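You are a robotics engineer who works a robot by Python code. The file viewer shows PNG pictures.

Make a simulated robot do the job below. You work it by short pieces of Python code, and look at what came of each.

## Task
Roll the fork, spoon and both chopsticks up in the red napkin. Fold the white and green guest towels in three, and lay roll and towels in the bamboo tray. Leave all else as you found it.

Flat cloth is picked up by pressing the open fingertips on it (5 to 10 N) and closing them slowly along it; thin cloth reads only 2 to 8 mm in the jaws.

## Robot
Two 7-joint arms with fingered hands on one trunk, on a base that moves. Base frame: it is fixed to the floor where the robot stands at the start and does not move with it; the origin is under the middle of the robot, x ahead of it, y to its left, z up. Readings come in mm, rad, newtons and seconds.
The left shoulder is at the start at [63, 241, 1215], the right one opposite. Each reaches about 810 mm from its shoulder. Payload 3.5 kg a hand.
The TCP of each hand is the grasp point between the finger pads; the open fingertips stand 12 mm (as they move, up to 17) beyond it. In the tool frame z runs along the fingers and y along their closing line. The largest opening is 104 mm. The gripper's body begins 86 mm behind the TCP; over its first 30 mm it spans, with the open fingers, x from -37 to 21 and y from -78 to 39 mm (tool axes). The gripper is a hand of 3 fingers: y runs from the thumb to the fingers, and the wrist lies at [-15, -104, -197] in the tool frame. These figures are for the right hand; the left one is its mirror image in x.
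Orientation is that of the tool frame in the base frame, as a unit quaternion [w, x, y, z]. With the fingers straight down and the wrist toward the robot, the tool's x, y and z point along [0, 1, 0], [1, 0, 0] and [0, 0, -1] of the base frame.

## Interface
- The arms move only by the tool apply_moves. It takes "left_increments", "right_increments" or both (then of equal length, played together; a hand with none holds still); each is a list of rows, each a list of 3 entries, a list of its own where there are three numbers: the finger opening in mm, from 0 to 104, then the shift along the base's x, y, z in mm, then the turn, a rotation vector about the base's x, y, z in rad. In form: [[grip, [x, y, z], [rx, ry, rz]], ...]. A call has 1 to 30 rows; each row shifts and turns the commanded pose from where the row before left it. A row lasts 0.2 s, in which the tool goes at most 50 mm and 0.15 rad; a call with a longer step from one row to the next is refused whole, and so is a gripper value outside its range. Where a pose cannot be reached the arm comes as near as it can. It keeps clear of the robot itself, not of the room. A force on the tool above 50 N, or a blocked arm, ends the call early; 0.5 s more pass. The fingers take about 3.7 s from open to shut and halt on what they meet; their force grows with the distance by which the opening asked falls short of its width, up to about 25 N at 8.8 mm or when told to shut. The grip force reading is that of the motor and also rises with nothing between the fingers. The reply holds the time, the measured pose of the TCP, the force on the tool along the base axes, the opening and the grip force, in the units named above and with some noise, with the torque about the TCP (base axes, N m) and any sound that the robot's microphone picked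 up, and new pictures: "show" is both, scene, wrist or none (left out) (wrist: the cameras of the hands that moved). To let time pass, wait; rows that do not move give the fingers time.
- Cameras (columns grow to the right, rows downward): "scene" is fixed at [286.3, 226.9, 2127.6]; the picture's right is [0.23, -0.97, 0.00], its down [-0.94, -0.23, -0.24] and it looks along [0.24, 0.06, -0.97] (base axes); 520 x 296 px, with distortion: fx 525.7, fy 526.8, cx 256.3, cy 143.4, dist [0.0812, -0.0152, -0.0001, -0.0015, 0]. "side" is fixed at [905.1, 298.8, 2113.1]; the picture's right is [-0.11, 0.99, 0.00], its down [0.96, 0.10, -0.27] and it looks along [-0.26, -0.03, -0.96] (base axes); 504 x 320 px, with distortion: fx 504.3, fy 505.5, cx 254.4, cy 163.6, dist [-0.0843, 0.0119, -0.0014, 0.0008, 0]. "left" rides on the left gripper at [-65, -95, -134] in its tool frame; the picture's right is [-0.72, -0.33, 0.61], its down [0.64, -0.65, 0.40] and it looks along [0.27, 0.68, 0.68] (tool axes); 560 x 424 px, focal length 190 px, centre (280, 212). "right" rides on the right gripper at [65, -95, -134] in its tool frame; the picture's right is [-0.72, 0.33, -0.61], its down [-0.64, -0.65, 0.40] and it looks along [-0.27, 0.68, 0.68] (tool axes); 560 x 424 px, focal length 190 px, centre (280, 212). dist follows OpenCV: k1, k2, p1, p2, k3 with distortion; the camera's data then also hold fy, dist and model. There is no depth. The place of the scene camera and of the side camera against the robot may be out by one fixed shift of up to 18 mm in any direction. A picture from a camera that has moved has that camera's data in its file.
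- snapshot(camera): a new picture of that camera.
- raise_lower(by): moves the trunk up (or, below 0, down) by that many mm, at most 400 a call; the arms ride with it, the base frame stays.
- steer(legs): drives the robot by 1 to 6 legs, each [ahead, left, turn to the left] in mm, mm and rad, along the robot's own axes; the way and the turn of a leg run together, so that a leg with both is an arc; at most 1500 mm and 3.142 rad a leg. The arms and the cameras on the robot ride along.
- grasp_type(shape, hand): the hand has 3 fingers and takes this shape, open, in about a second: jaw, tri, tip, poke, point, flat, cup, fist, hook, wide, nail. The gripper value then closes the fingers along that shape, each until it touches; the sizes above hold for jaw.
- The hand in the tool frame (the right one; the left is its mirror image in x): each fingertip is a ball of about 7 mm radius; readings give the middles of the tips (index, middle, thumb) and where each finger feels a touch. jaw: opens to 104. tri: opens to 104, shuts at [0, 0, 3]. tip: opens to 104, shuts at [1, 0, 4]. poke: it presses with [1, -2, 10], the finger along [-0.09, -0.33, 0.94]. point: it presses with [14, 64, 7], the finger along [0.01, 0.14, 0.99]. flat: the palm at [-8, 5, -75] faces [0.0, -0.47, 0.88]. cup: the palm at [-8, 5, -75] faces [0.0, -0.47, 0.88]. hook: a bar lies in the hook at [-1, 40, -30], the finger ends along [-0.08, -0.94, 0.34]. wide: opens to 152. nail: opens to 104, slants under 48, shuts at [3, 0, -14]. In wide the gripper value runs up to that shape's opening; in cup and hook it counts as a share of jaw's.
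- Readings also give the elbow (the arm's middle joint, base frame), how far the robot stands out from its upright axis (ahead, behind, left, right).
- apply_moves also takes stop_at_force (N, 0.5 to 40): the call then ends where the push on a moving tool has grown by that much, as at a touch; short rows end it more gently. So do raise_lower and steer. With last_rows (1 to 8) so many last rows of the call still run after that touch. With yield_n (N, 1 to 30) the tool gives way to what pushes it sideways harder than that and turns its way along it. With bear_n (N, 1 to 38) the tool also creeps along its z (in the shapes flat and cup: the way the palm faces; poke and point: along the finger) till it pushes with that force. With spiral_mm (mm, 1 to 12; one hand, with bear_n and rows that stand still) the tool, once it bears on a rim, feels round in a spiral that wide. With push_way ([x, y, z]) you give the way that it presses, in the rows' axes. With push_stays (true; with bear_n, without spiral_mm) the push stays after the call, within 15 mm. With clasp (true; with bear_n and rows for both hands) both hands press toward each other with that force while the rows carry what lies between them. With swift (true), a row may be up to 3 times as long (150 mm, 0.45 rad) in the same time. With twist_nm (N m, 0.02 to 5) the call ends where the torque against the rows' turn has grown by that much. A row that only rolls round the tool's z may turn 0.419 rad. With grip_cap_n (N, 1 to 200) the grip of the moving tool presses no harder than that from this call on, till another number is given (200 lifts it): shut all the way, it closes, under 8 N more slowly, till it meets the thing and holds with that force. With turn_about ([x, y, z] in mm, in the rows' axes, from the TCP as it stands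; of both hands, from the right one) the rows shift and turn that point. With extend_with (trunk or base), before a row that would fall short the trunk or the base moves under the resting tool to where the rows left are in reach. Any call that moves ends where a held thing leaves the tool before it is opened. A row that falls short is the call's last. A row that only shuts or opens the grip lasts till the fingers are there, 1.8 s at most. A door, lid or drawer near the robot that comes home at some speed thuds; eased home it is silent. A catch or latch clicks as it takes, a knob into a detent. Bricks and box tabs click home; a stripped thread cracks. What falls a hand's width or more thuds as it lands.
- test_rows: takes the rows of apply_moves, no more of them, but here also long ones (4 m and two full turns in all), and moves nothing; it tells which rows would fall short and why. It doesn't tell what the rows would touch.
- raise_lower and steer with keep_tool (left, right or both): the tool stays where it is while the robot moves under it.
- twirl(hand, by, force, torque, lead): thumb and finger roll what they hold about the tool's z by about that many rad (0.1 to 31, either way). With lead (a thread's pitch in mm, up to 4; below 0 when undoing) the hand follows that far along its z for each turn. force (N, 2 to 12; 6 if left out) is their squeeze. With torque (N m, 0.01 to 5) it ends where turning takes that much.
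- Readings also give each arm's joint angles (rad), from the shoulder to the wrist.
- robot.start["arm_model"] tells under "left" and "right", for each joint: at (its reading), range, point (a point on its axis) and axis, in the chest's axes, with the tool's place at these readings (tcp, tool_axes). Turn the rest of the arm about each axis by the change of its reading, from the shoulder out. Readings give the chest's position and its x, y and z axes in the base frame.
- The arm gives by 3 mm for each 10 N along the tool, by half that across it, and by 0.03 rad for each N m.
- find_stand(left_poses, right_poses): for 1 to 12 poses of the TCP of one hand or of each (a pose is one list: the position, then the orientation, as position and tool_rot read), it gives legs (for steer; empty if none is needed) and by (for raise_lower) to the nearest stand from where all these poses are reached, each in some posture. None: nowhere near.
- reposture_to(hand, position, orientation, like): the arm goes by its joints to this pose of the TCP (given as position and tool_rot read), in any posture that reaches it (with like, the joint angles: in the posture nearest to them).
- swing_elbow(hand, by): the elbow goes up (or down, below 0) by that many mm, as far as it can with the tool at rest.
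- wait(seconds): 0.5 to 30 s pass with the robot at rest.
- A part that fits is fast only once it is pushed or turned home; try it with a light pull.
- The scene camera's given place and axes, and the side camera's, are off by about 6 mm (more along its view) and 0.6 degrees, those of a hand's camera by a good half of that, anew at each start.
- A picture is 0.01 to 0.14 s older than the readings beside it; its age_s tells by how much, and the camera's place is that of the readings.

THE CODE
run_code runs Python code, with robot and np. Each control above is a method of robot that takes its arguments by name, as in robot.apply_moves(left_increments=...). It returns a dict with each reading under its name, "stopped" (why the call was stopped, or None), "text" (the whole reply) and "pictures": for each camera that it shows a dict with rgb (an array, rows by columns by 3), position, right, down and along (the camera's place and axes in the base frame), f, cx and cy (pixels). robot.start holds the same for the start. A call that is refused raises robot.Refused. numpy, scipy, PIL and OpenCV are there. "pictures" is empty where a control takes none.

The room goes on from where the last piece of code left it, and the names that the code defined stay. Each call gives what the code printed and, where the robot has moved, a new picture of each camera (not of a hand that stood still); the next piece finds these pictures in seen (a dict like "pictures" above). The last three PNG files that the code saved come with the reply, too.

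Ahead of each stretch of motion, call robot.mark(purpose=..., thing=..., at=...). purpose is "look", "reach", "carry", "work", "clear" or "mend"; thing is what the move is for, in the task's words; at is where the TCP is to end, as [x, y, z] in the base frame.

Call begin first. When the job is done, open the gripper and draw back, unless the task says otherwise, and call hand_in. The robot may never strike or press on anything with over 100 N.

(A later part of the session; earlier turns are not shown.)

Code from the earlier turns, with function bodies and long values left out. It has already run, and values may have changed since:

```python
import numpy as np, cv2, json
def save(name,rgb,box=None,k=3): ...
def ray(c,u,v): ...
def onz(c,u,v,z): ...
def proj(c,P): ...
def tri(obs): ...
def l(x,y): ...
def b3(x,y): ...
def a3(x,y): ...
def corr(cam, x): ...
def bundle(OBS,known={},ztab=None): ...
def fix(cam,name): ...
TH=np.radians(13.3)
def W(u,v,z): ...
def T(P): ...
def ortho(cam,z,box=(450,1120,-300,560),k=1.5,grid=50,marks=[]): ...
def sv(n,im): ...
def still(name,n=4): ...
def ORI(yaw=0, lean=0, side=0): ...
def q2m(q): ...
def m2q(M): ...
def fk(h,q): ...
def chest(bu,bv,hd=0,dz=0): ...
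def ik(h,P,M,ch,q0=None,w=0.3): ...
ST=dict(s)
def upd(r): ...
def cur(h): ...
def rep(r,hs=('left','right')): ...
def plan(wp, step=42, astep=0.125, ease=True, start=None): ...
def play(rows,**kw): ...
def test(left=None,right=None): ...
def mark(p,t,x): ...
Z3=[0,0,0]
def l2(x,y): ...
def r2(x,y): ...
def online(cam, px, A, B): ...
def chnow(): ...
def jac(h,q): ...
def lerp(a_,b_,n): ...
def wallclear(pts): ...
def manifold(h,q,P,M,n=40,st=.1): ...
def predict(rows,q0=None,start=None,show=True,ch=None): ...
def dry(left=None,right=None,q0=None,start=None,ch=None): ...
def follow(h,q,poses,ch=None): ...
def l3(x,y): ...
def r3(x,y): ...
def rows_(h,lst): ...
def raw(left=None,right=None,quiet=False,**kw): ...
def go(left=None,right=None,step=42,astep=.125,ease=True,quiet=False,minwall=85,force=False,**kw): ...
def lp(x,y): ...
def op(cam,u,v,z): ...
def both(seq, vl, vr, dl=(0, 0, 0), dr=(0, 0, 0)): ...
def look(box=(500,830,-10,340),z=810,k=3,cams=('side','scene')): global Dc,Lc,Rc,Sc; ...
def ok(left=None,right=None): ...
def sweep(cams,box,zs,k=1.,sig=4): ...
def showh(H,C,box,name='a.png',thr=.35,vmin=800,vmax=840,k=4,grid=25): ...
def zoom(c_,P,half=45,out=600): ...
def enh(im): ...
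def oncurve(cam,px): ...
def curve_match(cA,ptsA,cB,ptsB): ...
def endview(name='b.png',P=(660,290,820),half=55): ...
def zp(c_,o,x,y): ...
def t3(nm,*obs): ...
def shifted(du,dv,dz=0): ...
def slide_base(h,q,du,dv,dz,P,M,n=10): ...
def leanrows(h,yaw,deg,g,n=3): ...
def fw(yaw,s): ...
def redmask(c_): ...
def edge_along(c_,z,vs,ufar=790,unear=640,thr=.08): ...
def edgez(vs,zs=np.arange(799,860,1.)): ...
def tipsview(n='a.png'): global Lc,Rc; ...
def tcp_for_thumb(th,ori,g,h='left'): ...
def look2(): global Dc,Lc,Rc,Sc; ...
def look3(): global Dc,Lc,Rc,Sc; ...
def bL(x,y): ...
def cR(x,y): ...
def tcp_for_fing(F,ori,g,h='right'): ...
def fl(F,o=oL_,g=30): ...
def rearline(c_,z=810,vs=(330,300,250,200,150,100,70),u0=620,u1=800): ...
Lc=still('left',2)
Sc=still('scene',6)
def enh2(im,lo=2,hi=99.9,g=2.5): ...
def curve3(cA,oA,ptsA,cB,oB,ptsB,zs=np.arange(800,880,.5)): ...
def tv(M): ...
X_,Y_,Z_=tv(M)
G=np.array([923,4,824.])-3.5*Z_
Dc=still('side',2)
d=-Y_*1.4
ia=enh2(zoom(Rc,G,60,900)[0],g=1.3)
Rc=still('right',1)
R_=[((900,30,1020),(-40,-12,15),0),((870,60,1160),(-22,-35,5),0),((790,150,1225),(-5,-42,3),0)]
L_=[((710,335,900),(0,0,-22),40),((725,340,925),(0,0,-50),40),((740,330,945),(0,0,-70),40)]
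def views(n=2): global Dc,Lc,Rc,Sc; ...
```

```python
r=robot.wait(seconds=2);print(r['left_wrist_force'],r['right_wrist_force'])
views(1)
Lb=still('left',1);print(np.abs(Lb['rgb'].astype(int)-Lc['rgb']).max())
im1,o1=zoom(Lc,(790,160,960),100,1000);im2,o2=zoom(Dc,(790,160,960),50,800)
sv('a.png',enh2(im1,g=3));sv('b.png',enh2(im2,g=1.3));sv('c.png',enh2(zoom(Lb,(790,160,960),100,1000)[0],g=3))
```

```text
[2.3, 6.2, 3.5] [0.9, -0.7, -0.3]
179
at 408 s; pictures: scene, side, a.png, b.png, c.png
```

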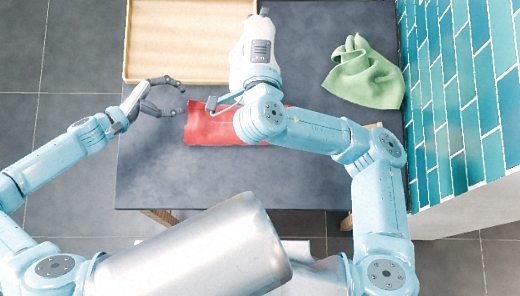

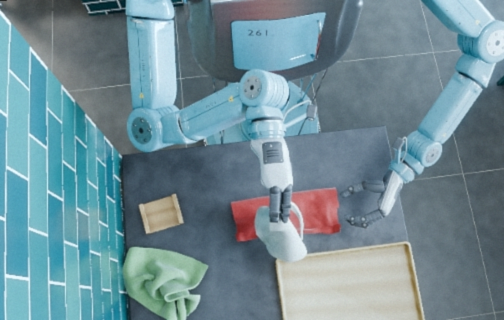

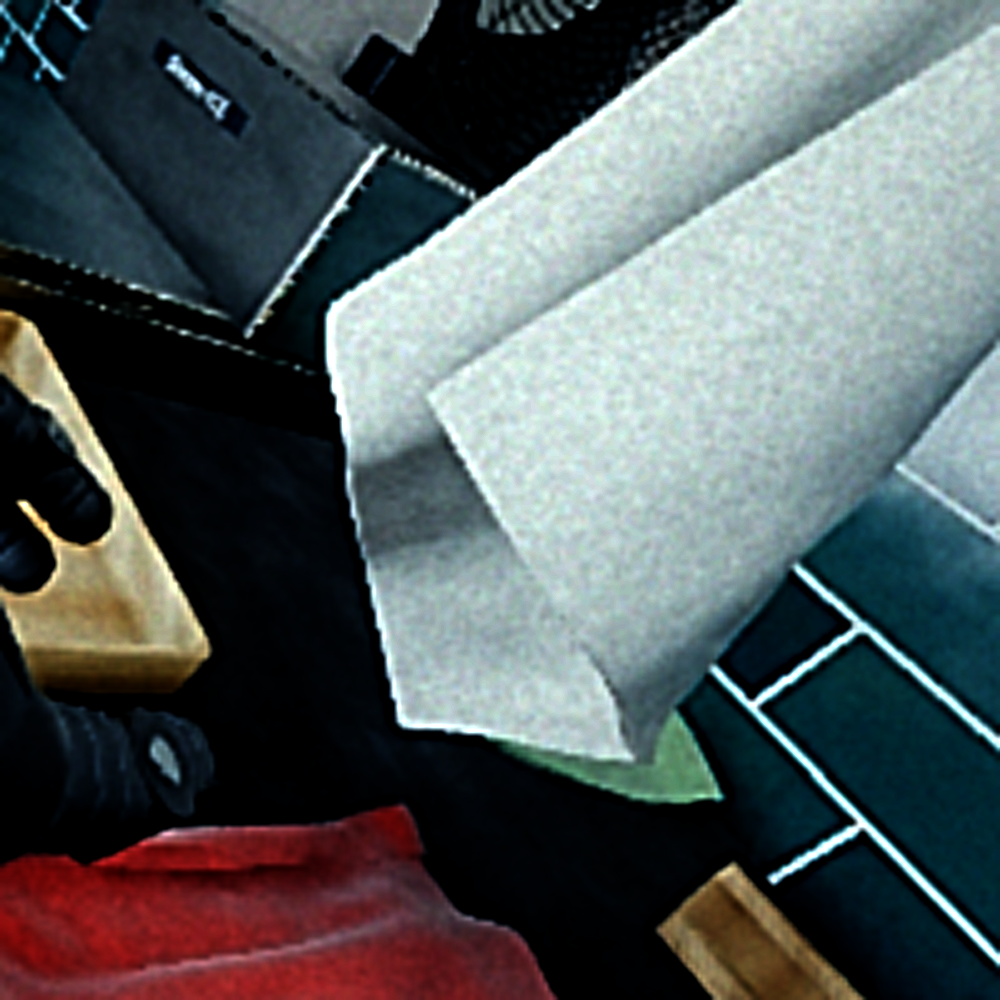

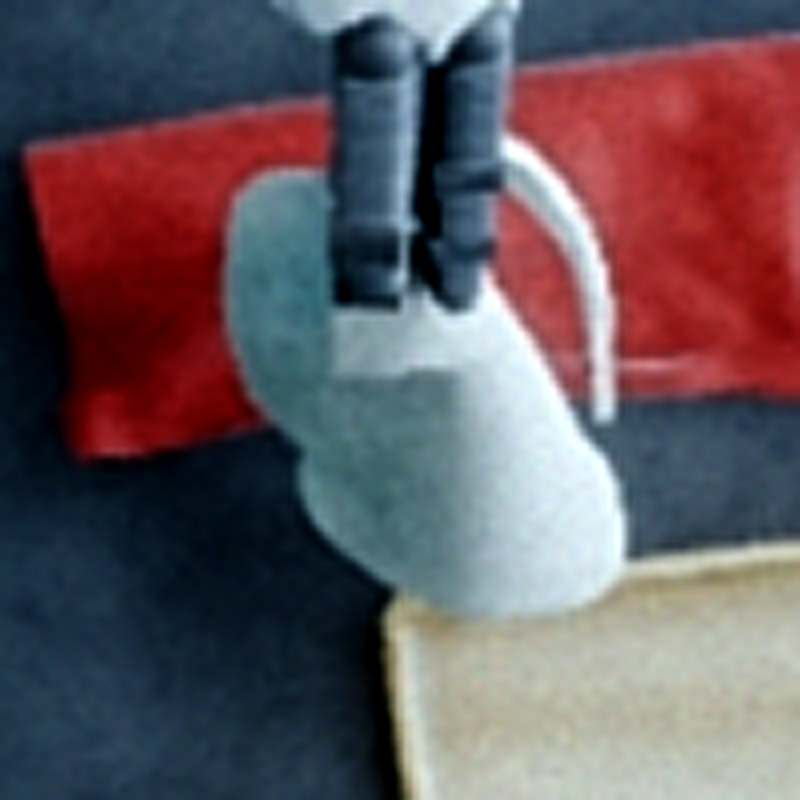

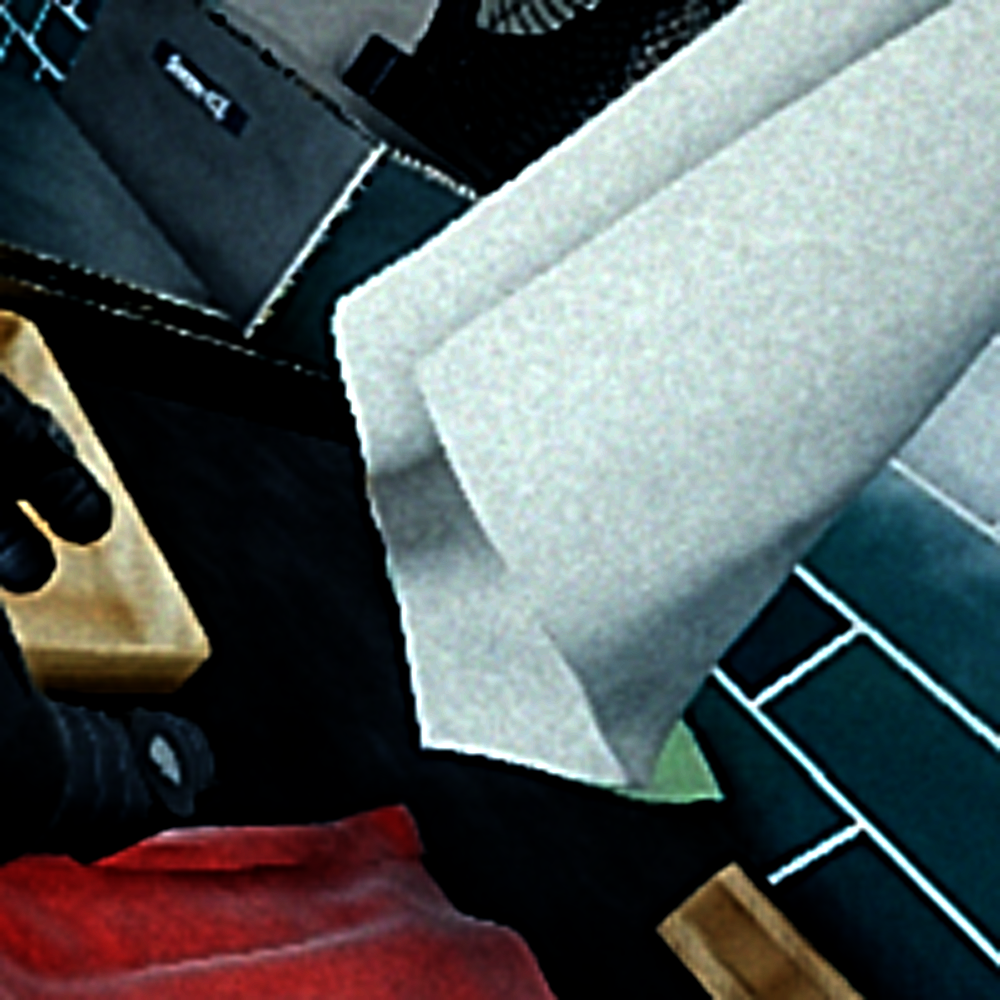

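```python
print(r['text'][:900])
ims=[];
for i in range(6):
    a=robot.snapshot(camera='side');b=robot.snapshot(camera='left')
    ca=fix(dict(a['pictures']['side']),'side');cb=fix(dict(b['pictures']['left']),'left')
    ims.append((ca,cb));print(a.get('time'),b.get('time'))
sv('a.png',np.vstack([np.hstack([enh2(zoom(x[0],(790,160,960),40,320)[0],g=1.3) for x in ims]),np.hstack([enh2(zoom(x[1],(790,160,960),80,320)[0],g=3) for x in ims])]))
sv('b.png',np.hstack([enh2(zoom(c_,(680,480,1000),50,800)[0],g=1.3) for c_ in (Dc,Sc)]))
```

```text
time: 407.8
left_position: [643.7, 492.0, 944.4]
left_tool_rot: [0.449, 0.508, 0.643, -0.356]
left_wrist_force: [2.3, 6.2, 3.5]
left_mean force: [2.38, 6.05, 3.53]
left_wrist_torque: [0.12, 0.35, -0.87]
left_finger_gap: 39.5
left_grip_force: 0.0
left_shape: jaw
left_fingertips: [[-6.0, 26.7, 3.2], [10.9, 26.8, 4.1], [-0.2, -27.8, 3.1]]
left_joint angles: [0.717, 0.918, -1.312, 1.58, 0.279, 0.244, 2.012]
left_elbow: [275.0, 747.0, 1137.0]
right_position: [734.0, 327.8, 1224.6]
right_tool_rot: [0.216, 0.603, 0.712, 0.285]
right_wrist_force: [0.9, -0.7, -0.3]
right_mean force: [1.0, -0.65, -0.21]
right_wrist_torque: [0.07, 0.07, 0.15]
right_finger_gap: 0.0
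right_grip_force: 14.8
right_shape: jaw
right_fingertips: [[6.6, 5.2, 5.5], [-11.5, 2.4, 4.7], [-0.4, -8.5, 3.9]]
right_joint angles: [0.995, 0.199, -0.927, 2.149, -0.274, -1.749, 0.925]
right_elbow: [561.0, 54.0, 1130.0]
trunk travel lef
None None
None None
None None
None None
None None
None None
at 412 s; pictures: a.png, b.png
```

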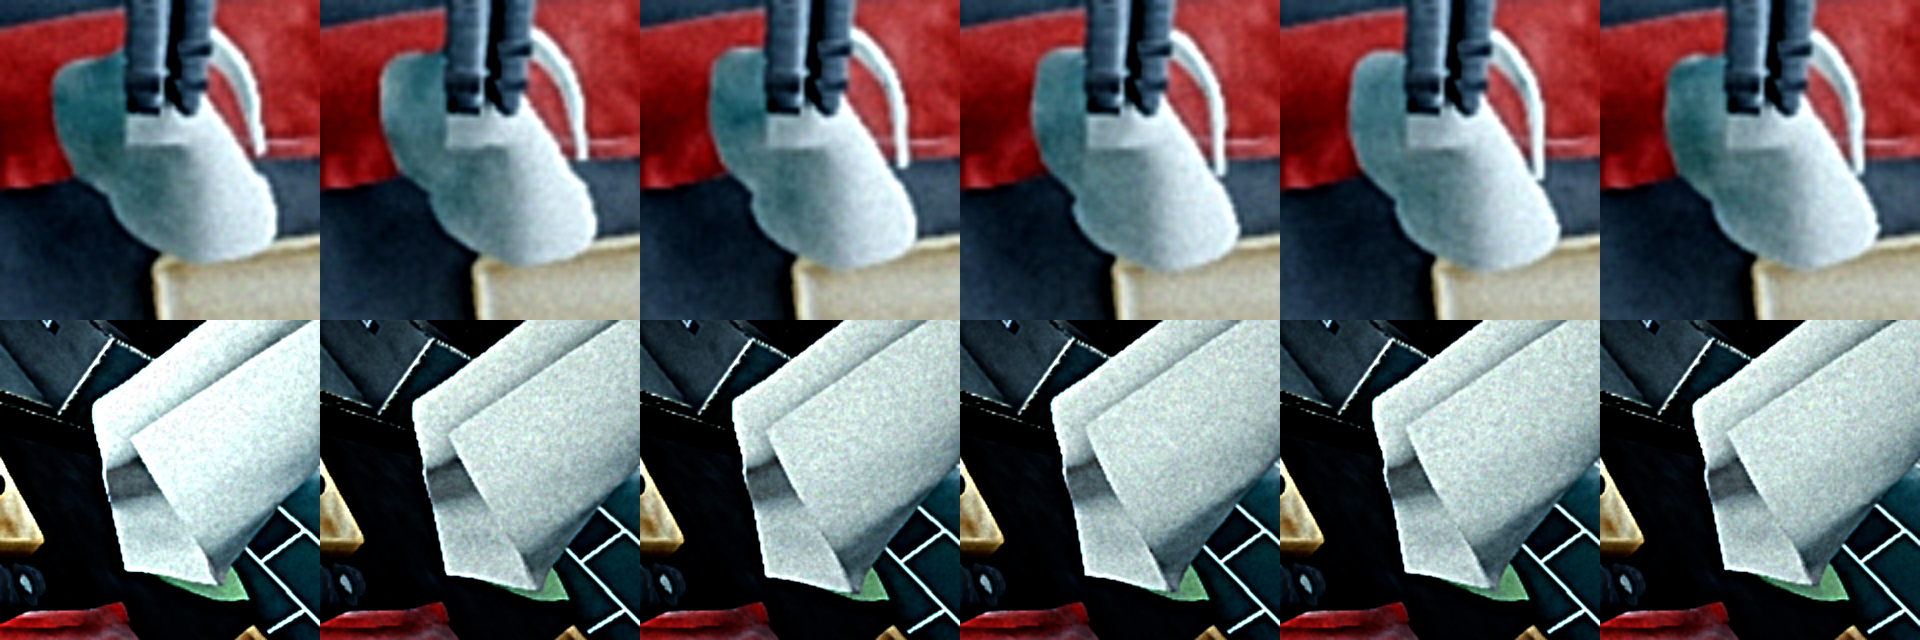

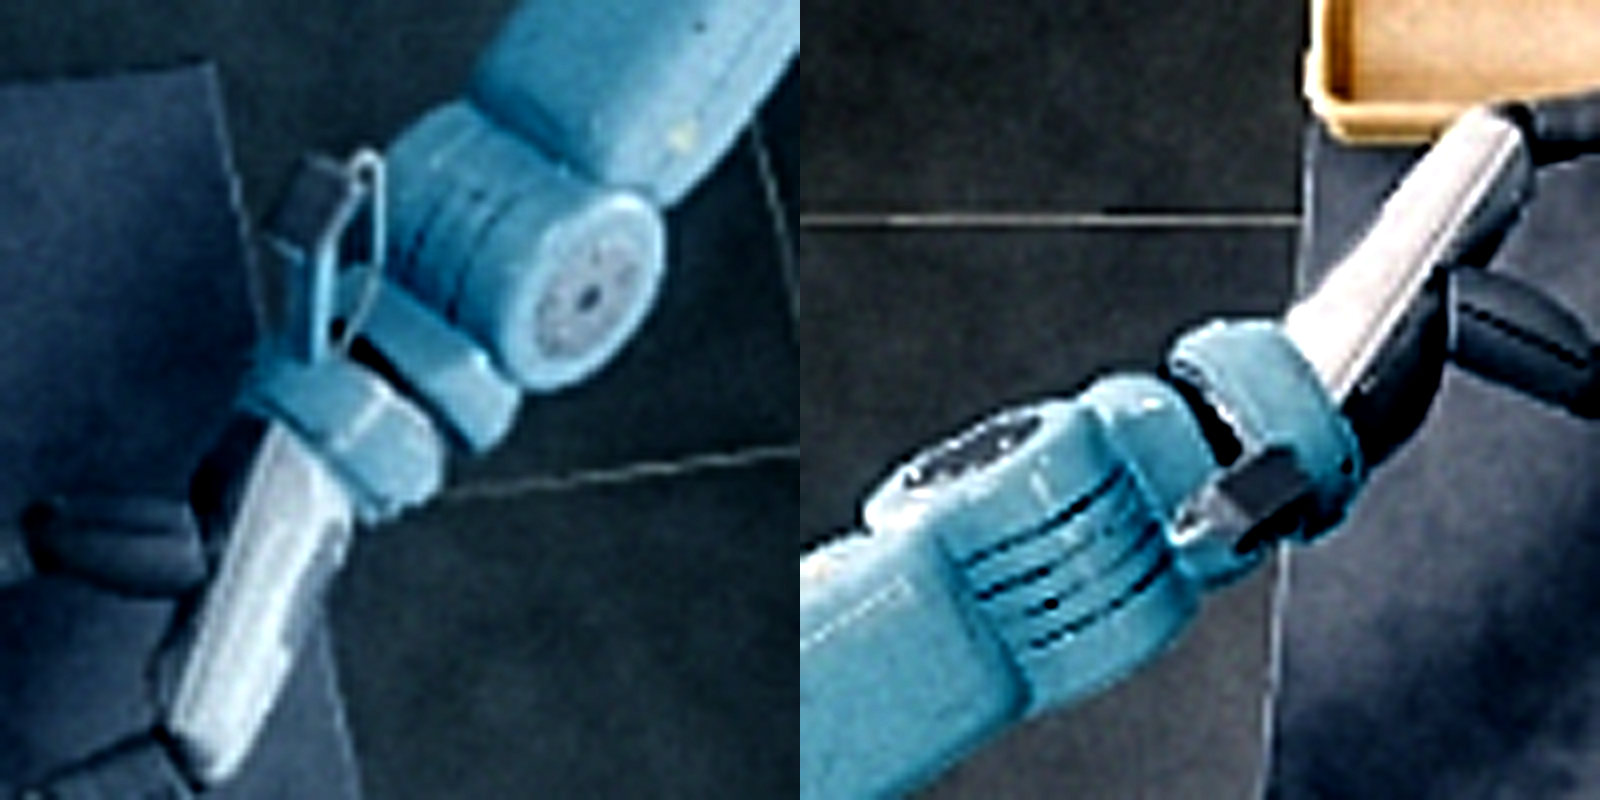

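```python
Cn=t3('corner',zp(Lc,o1,430,398),zp(Dc,o2,605,418))
t3('far lobe',zp(Lc,o1,330,310),zp(Dc,o2,600,590))
t3('near lobe bottom',zp(Lc,o1,640,760),zp(Dc,o2,490,140))
PR=T(ST['right_position']);print(PR,np.linalg.norm(Cn-PR))
for yaw,P in [(55,(740,220,1225)),(70,(740,240,1225)),(80,(720,250,1225)),(80,(680,250,1225)),(60,(680,220,1225))]:
    R_=[(P,(yaw,-42,3),0)]
    rows=plan(dict(right=R_),42,.125,True);print(yaw,P);predict(rows,show=True);print(robot.test_rows(**rows)['text'][:160].split('\n')[0])
```

```text
corner [800.7 213.6 981.1] [2.7, 2.7]
far lobe [850.3 207.6 976.5] [0.4, 0.4]
near lobe bottom [708.7 195.1 951.8] [5.4, 5.4]
[ 789.31  150.56 1224.8 ] 251.98186640753144
55 (740, 220, 1225)
  pred right wall 44 err 0.0 minelbz 1125 minwrz 1301 lim j3 0.25 elb [ 539. -194. 1175.] q [ 1.09  0.61 -0.89  2.09  0.93 -0.73  0.38]
every row is in reach
70 (740, 240, 1225)
  pred right wall 29 err 0.1 minelbz 1125 minwrz 1301 lim j3 0.27 elb [ 558. -205. 1250.] q [ 1.42  0.67 -1.28  1.87  1.71 -0.4  -0.22]
every row is in reach
80 (720, 250, 1225)
  pred right wall 24 err 0.1 minelbz 1125 minwrz 1301 lim j3 0.26 elb [ 562. -181. 1211.] q [ 1.26  0.57 -1.06  1.79  1.91 -0.64 -0.52]
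every row is in reach
80 (680, 250, 1225)
  pred right wall 18 err 0.2 minelbz 1123 minwrz 1301 lim j3 0.20 elb [ 554. -207. 1237.] q [ 1.36  0.67 -1.22  1.97  1.87 -0.48 -0.39]
every row is in reach
60 (680, 220, 1225)
  pred right wall 37 err 0.0 minelbz 1121 minwrz 1301 lim j3 0.15 elb [ 523. -201. 1155.] q [ 0.98  0.63 -0.8   2.27  0.96 -0.81  0.37]
every row is in reach
at 414 s; pictures: scene, side
```

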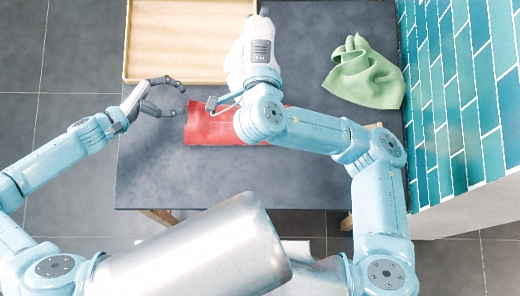

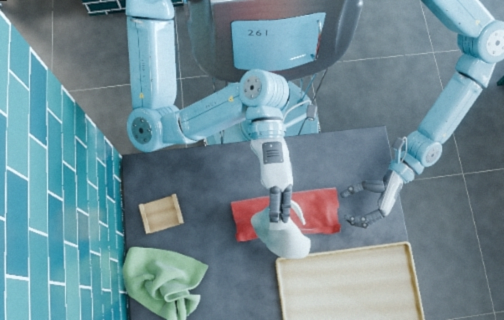

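```python
c_,x,y=zp(Lc,o1,400,722)
p,rr=ray(c_,x,y)
for t in np.arange(330,480,15):
    X=T(p+rr/np.linalg.norm(rr)*t);print(t,X.round(0),round(np.linalg.norm(X-PR)))
Sc=still('scene',1);Dc=still('side',1)
sv('a.png',np.hstack([enh2(zoom(Sc,(790,160,1000),50,900)[0],lo=30,g=3),enh2(zoom(Dc,(790,160,960),50,900)[0],g=1.2)]))
```

```text
330 [756. 171. 892.] 335
345 [762. 159. 885.] 341
360 [767. 146. 878.] 348
375 [772. 134. 871.] 355
390 [777. 122. 864.] 362
405 [782. 110. 857.] 370
420 [787.  98. 850.] 379
435 [792.  85. 842.] 388
450 [797.  73. 835.] 397
465 [802.  61. 828.] 407
at 414 s; pictures: a.png
```

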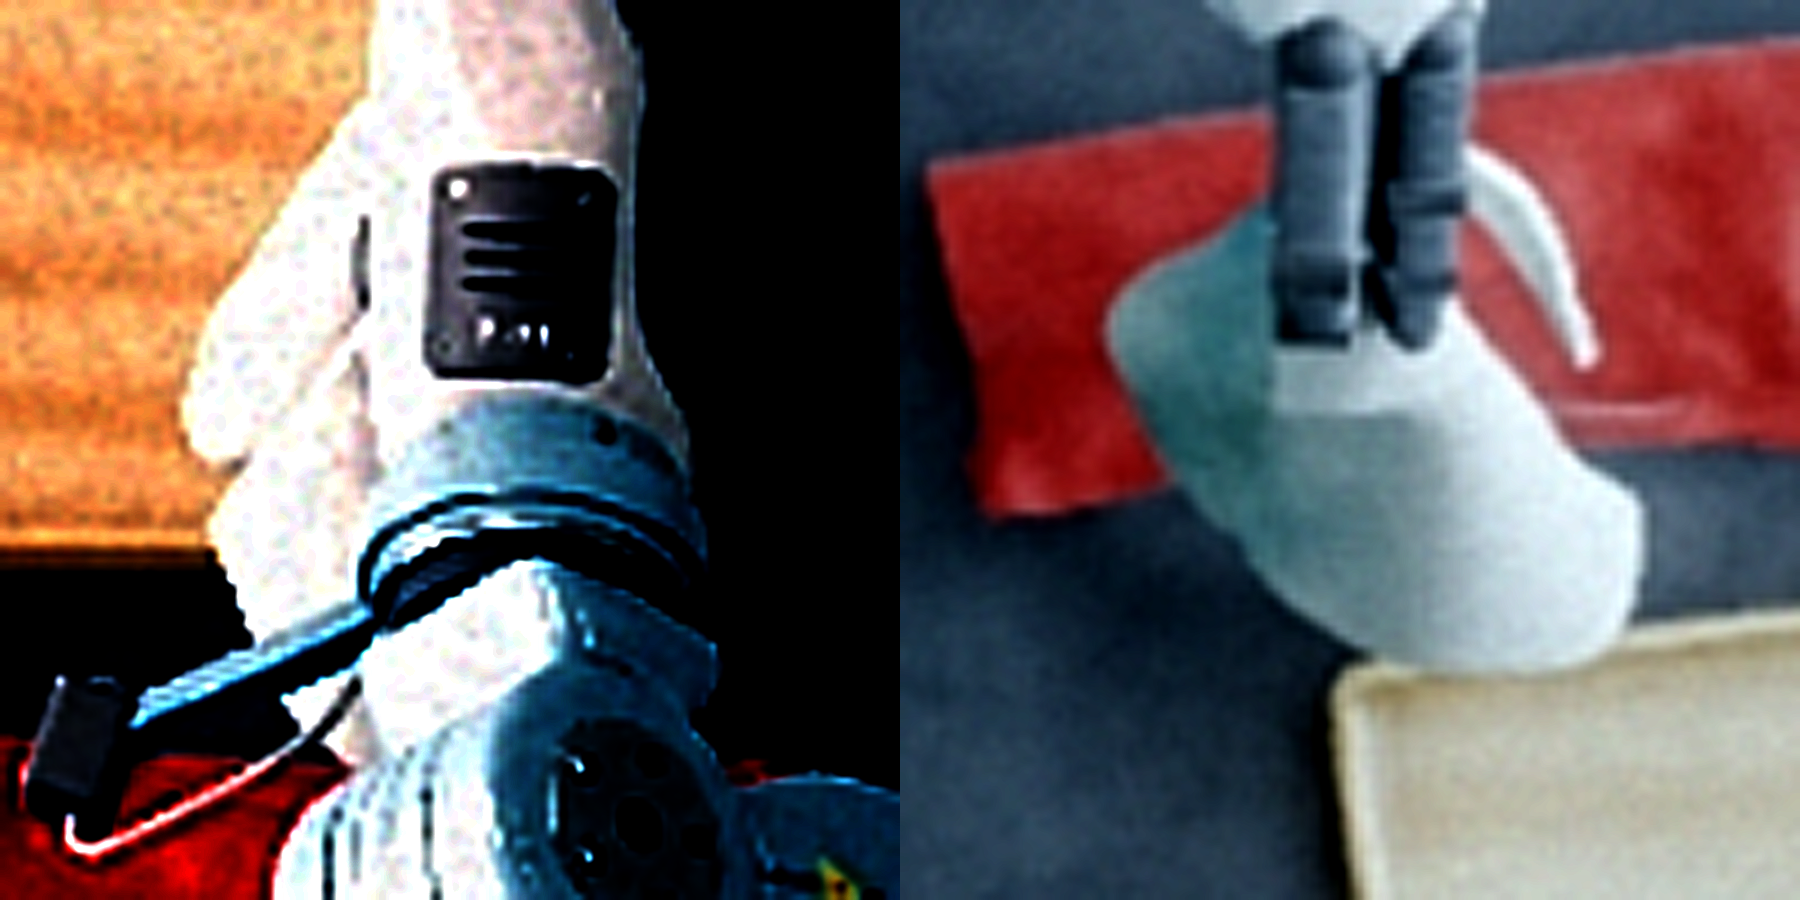

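```python
mark('carry','white guest towel',(690,305,1225))
r=upd(robot.steer(legs=[[-100,155,0]]));rep(r)
b=r['robot x, y, heading'];print(T([b[0],b[1],0]),np.degrees(b[2]-TH))
PR=T(ST['right_position']);print(PR)
for yaw,P in [(55,(650,300,1215)),(70,(650,310,1215)),(80,(640,320,1215)),(70,(620,320,1215))]:
    R_=[(P,(yaw,-42,3),0)]
    rows=plan(dict(right=R_),42,.125,True);print(yaw,P);predict(rows,show=True);print(robot.test_rows(**rows)['text'][:160].split('\n')[0])
for o in [(0,0,-90),(-20,0,-90),(-35,0,-90),(-20,0,-110),(-20,0,-70)]:
    L_=[((600,400,975),o,30)]
    rows=plan(dict(left=L_),42,.125,True);print(o);predict(rows,show=True);print(robot.test_rows(**rows)['text'][:160].split('\n')[0])
```

```text
t 415.6 stopped None
  left [641.7 486.2 944.5] ypr [ -0.1   0.1 -70.1] F [3.5 5.6 3.5] gap 39.5 gf 0.0 elb [ 343.  820. 1137.] tips [[-6.0, 26.7, 3.2], [10.9, 26.8, 4.1], [-0.2, -27.8, 3.1]]
  right [ 691.3  305.7 1224.8] ypr [ -5.  -41.9   2.7] F [ 0.5 -0.9  0. ] gap 0.0 gf 14.7 elb [ 459.   79. 1130.] tips [[6.6, 5.2, 5.5], [-11.5, 2.4, 4.7], [-0.4, -8.5, 3.9]]
  | stops so far: 1
[163.83 359.66   0.  ] -0.06467493247798405
[ 691.26  305.67 1224.8 ]
55 (650, 300, 1215)
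  pred right wall 161 err 0.3 minelbz 1123 minwrz 1291 lim j3 0.22 elb [ 397. -107. 1216.] q [ 1.16  0.91 -1.01  2.09  1.27 -0.48  0.17]
every row is in reach
70 (650, 310, 1215)
  pred right wall 158 err 0.3 minelbz 1124 minwrz 1291 lim j3 0.24 elb [ 416.  -86. 1208.] q [ 1.16  0.81 -0.96  1.86  1.96 -0.63 -0.57]
every row is in reach
80 (640, 320, 1215)
  pred right wall 155 err 0.3 minelbz 1124 minwrz 1291 lim j3 0.24 elb [ 431.  -65. 1199.] q [ 1.15  0.72 -0.9   1.73  2.13 -0.82 -0.78]
every row is in reach
70 (620, 320, 1215)
  pred right wall 154 err 0.1 minelbz 1123 minwrz 1291 lim j3 0.20 elb [ 407. -101. 1226.] q [ 1.23  0.89 -1.08  2.    1.92 -0.5  -0.46]
every row is in reach
(0, 0, -90)
  pred left wall 835 err 0.0 minelbz 1069 minwrz 960 lim j3 0.88 elb [ 308.  774. 1069.] q [ 0.41  0.7  -1.05  1.63  0.38  0.34  1.86]
every row is in reach
(-20, 0, -90)
  pred left wall 859 err 0.2 minelbz 1118 minwrz 960 lim j6 0.78 elb [ 390.  766. 1118.] q [ 0.85  0.69 -1.51  1.33  0.24  0.72  2.22]
every row is in reach
(-35, 0, -90)
  pred left wall 860 err 0.3 minelbz 1132 minwrz 960 lim j6 0.60 elb [ 432.  725. 1132.] q [ 1.01  0.53 -1.68  1.01  0.13  1.07  2.4 ]
every row is in reach
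(-20, 0, -110)
  pred left wall 843 err 0.2 minelbz 1076 minwrz 893 lim j6 0.70 elb [ 383.  716. 1076.] q [ 0.71  0.5  -1.42  1.01  0.33  1.08  2.3 ]
every row is in reach
(-20, 0, -70)
  pred left wall 853 err 0.0 minelbz 1143 minwrz 1003 lim j6 0.78 elb [ 405.  794. 1170.] q [ 1.08  0.8  -1.69  1.6   0.14  0.35  2.22]
every row is in reach
at 417 s; pictures: scene, right, left, side
```

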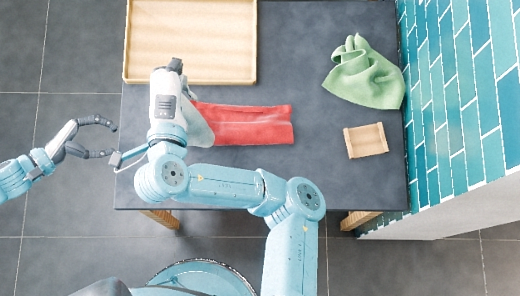

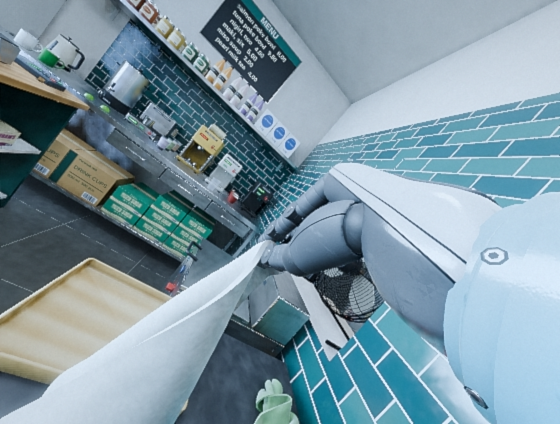

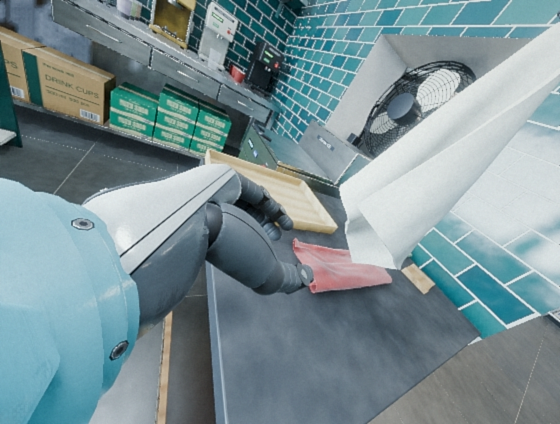

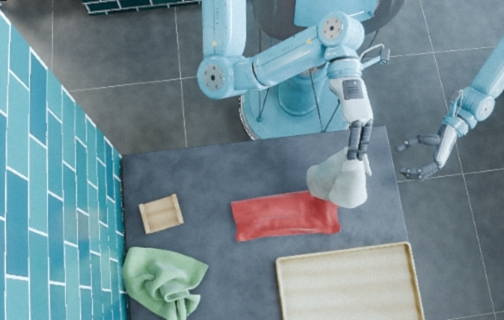

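```python
R_=[((645,298,1200),(35,-40,3),0),((615,290,1165),(65,-38,3),0),((612,290,1138),(66,-38,3),0)]
L_=[((610,475,930),(-4,0,-74),30),((580,445,912),(-10,0,-79),30),((572,425,905),(-12,0,-80),30)]
mark('reach','white guest towel',(572,425,905))
r=go(left=L_,right=R_,step=22,astep=.07)
r=robot.wait(seconds=1.5)
views(1)
Cq=(555,322,894)
im1,o1=zoom(Lc,Cq,100,1000);im2,o2=zoom(Dc,Cq,50,800);im3,o3=zoom(Sc,Cq,50,800)
sv('a.png',enh2(im1,g=2.5));sv('b.png',np.hstack([enh2(im2,g=1.3),enh2(im3,g=2.5)]))
```

```text
pred left wall 877 err 0.2 minelbz 1096 minwrz 924 lim j3 0.93 elb [ 343.  784. 1096.] q [ 0.63  0.75 -1.38  1.41  0.23  0.54  1.99]
  pred right wall 165 err 0.3 minelbz 1120 minwrz 1228 lim j3 0.17 elb [ 372. -116. 1192.] q [ 0.99  0.96 -1.02  2.05  1.76 -0.48 -0.47]
t 421.5 stopped None
  left [571.9 424.8 904.9] ypr [-12.1  -0.1 -79.7] F [4.2 6.3 3.9] gap 30.2 gf 0.1 elb [ 345.  784. 1097.] tips [[-5.8, 22.2, 3.9], [10.5, 22.0, 3.6], [0.2, -23.1, 3.4]]
  right [ 611.9  289.6 1138.2] ypr [ 65.7 -38.2   3. ] F [-0.3 -1.  -0.5] gap 0.0 gf 15.3 elb [ 365. -106. 1164.] tips [[5.9, 5.9, 4.9], [-12.7, 0.5, 4.0], [1.2, -9.1, 4.3]]
  | left joints allow a turn about the tool's z of: [0.873, -1.047]
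  | right joints allow a turn about the tool's z of: [0.0, -2.967]
  | stops so far: 1
at 424 s; pictures: scene, right, left, side, a.png, b.png
```

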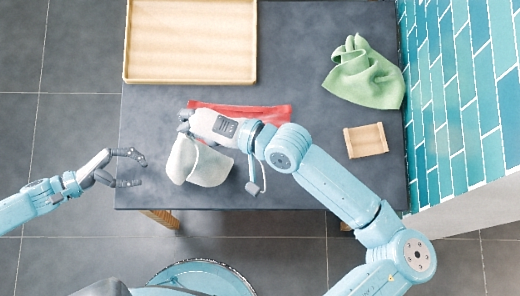

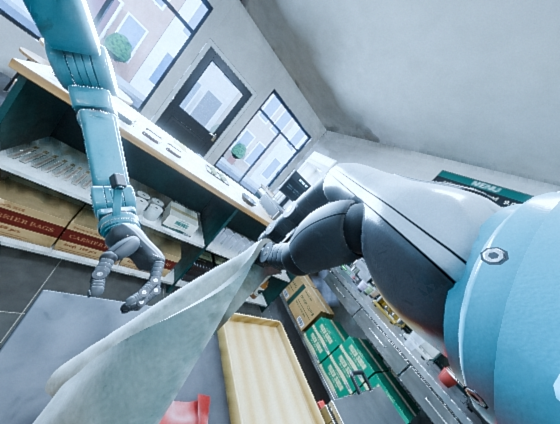

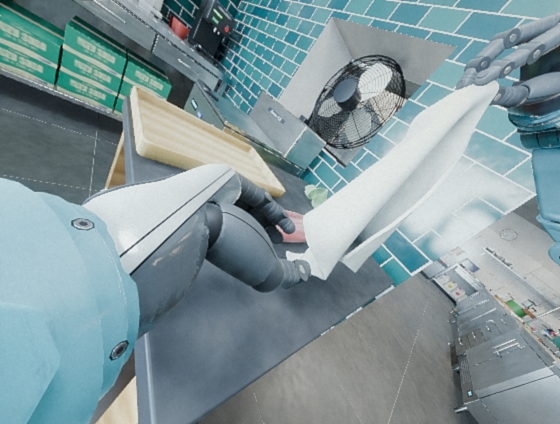

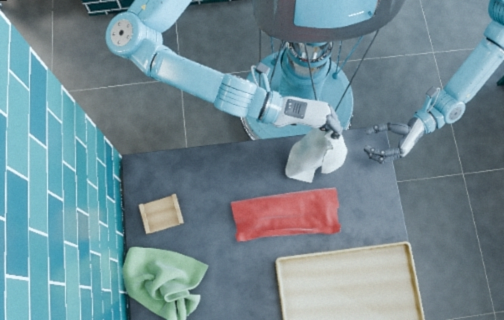

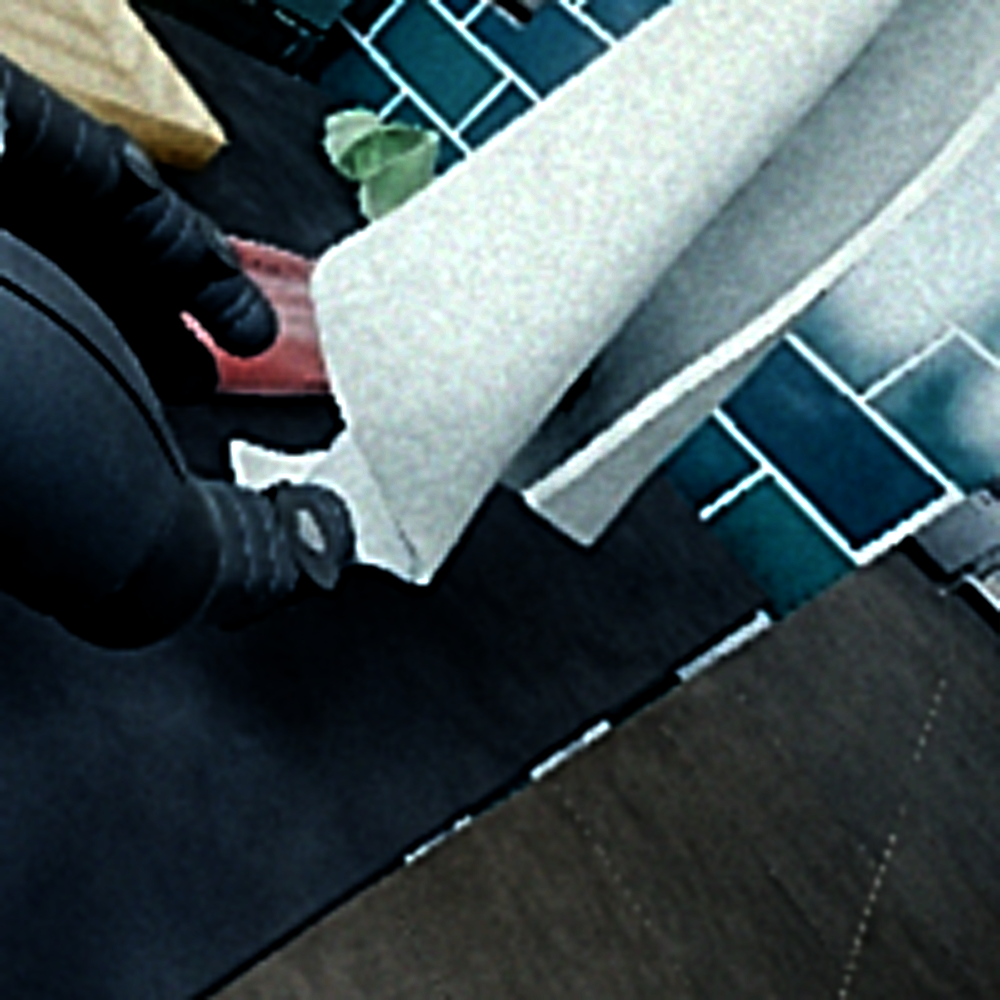

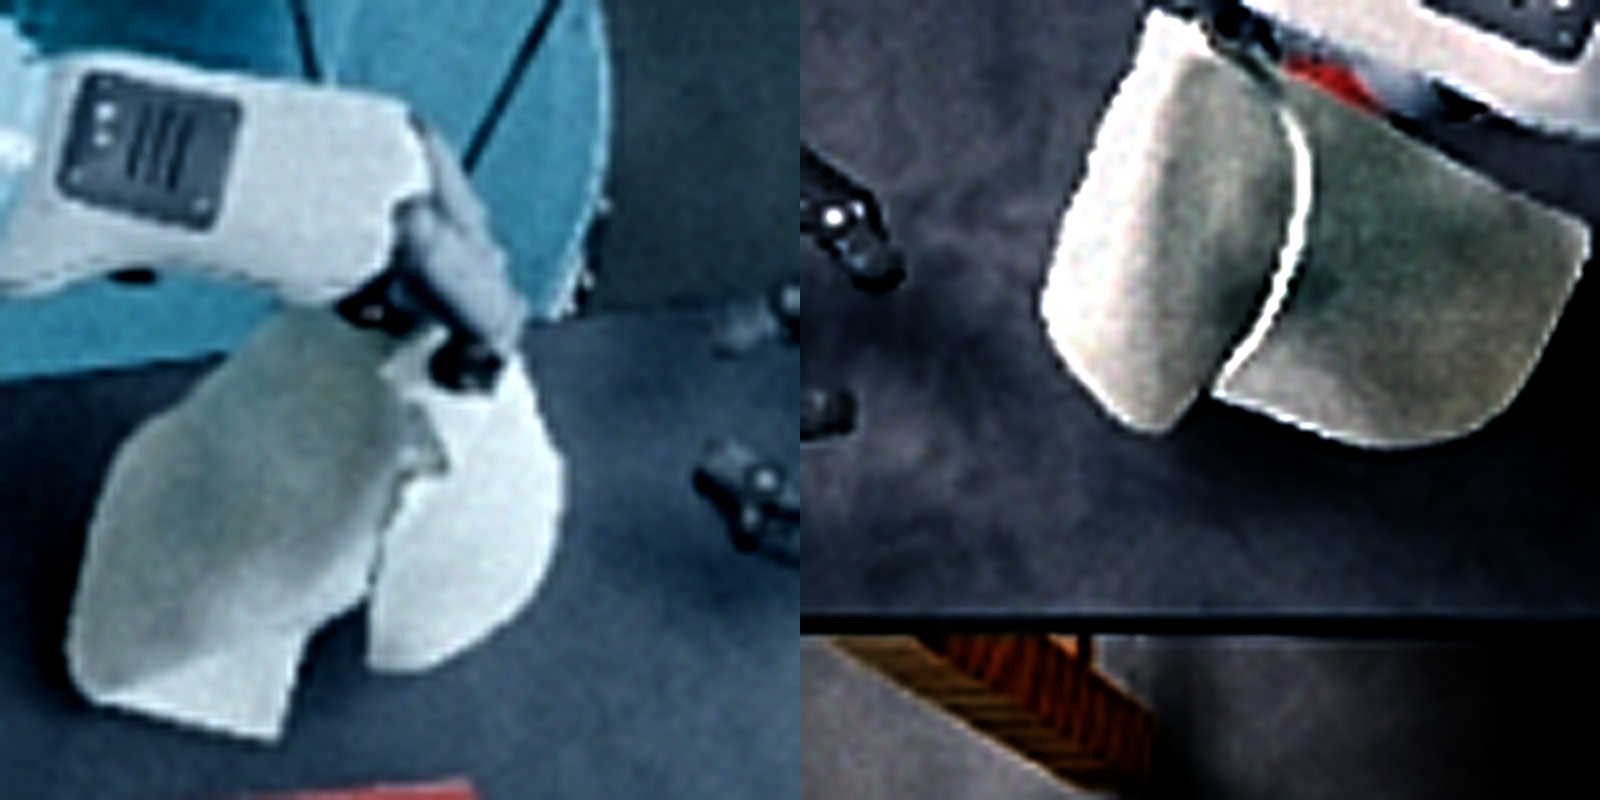

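```python
im4,o4=zoom(Rc,Cq,70,800)
sv('a.png',enh2(im4,g=1.3))
Cn=t3('corner LS',zp(Lc,o1,528,497),zp(Sc,o3,415,392))
print('long edge');curve3(Lc,o1,[(600,450),(700,385),(820,290),(950,150)],Sc,o3,[(415,392),(460,325),(495,240),(502,160),(480,105),(420,50)],zs=np.arange(860,1140,.5))
print('short edge');curve3(Lc,o1,[(550,515),(588,545)],Sc,o3,[(415,392),(480,420),(560,445),(650,440),(720,400)],zs=np.arange(830,940,.5))
t3('lobe tip',zp(Lc,o1,425,583),zp(Sc,o3,360,430))
t3('lobe left',zp(Lc,o1,315,275),zp(Dc,o2,545,590))
t3('other corner?',zp(Lc,o1,232,442),zp(Dc,o2,275,738))
Lb=still('left',1);print(np.abs(Lb['rgb'].astype(int)-Lc['rgb']).mean())
sv('b.png',enh2(zoom(Lb,Cq,100,1000)[0],g=2.5))
```

```text
corner LS [554.5 317.  899.1] [2.2, 2.2]
long edge
(600, 450) [550.7 314.  920.5] 0.87
(700, 385) [548.9 308.4 948.5] 0.49
(820, 290) [550.6 297.8 982.5] 0.91
(950, 150) [ 558.3  288.2 1024. ] 0.66
short edge
(550, 515) [559.8 230.1 869.5] 0.08
(588, 545) [539.8 275.1 889. ] 1.26
lobe tip [549.3 337.2 870.2] [1.2, 1.2]
lobe left [624.1 353.8 902.5] [1.2, 1.2]
other corner? [640.6 277.6 804.4] [1.0, 1.0]
3.6374859613656785
at 425 s; pictures: a.png, b.png
```

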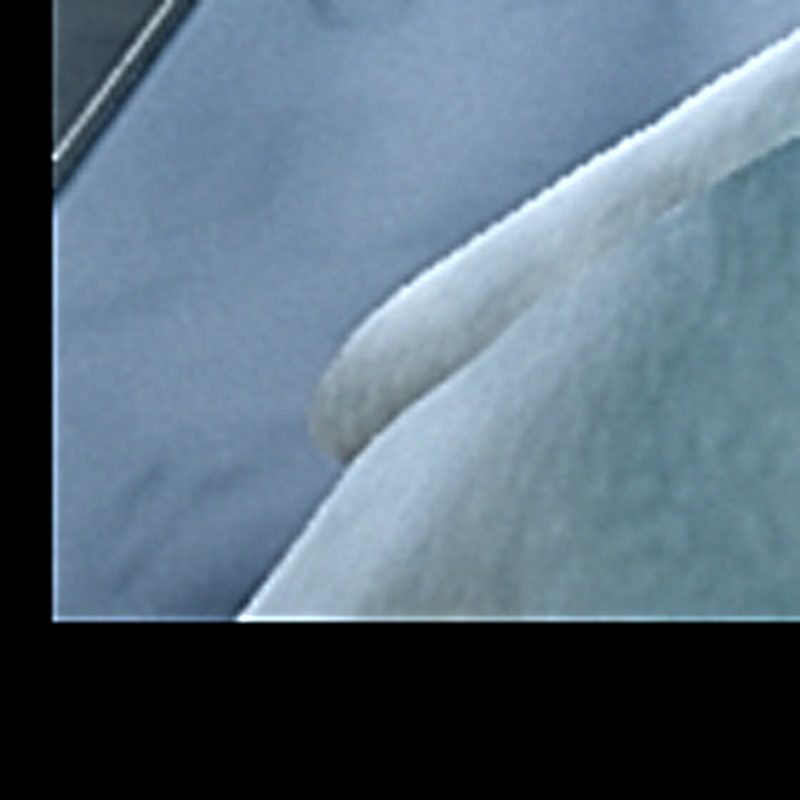

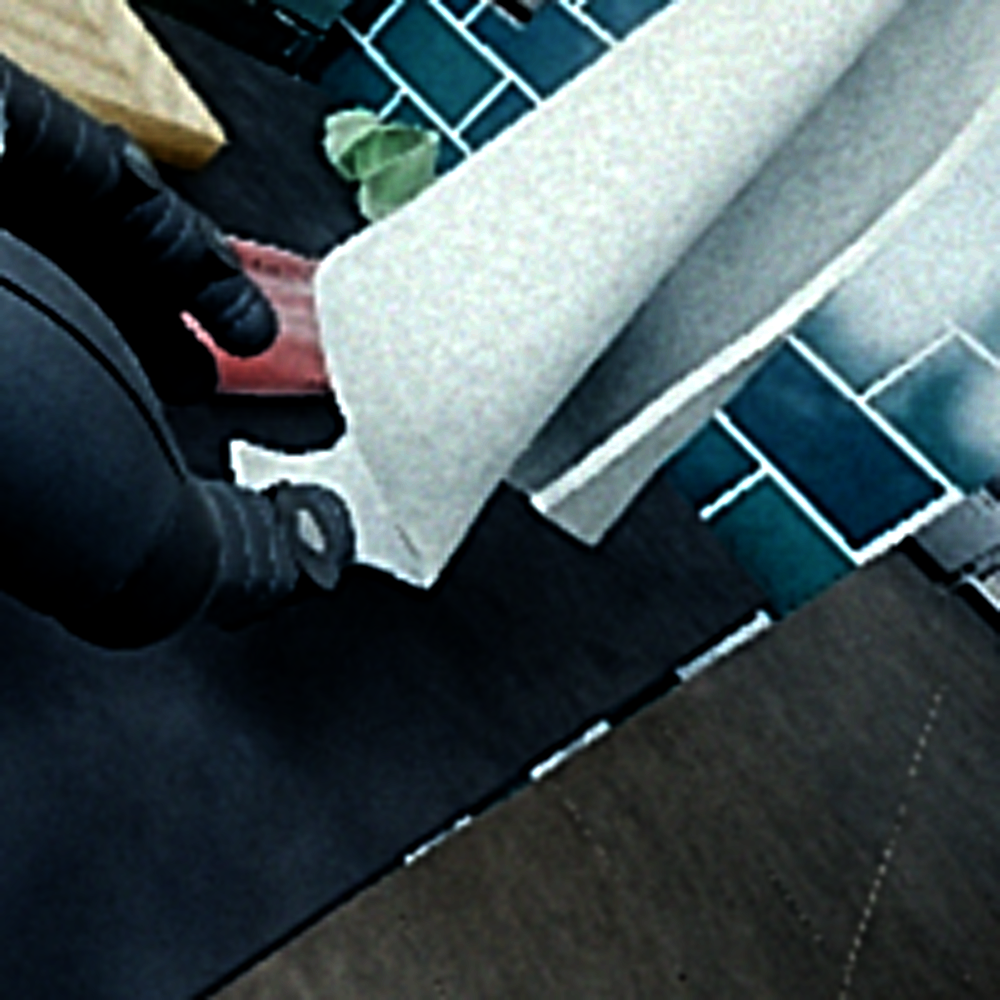

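```python
mark('reach','white guest towel',(546,299,915))
r=go(left=[((530,375,913),(-4,0,-80),30),((520,340,915),(0,0,-80),30),((545,332,915),None,30)],step=15)
r=robot.wait(seconds=.5)
views(1)
im1,o1=zoom(Lc,Cq,60,900);im2,o2=zoom(Dc,Cq,35,900);im3,o3=zoom(Sc,Cq,35,900)
sv('a.png',np.hstack([enh2(im1,g=1.8),enh2(im3,g=2)]))
```

```text
pred left wall 769 err 0.1 minelbz 1028 minwrz 926 lim j3 0.79 elb [ 269.  729. 1029.] q [ 0.22  0.53 -0.98  1.66  0.32  0.11  1.57]
t 427.1 stopped None
  left [545.6 332.4 915.3] ypr [ -0.2   0.1 -80.2] F [2.9 5.7 3.3] gap 30.2 gf 0.1 elb [ 270.  729. 1030.] tips [[-5.8, 22.2, 3.9], [10.5, 22.0, 3.6], [0.2, -23.1, 3.4]]
  | left joints allow a turn about the tool's z of: [1.745, -3.665]
  | stops so far: 1
at 428 s; pictures: scene, left, side, a.png
```

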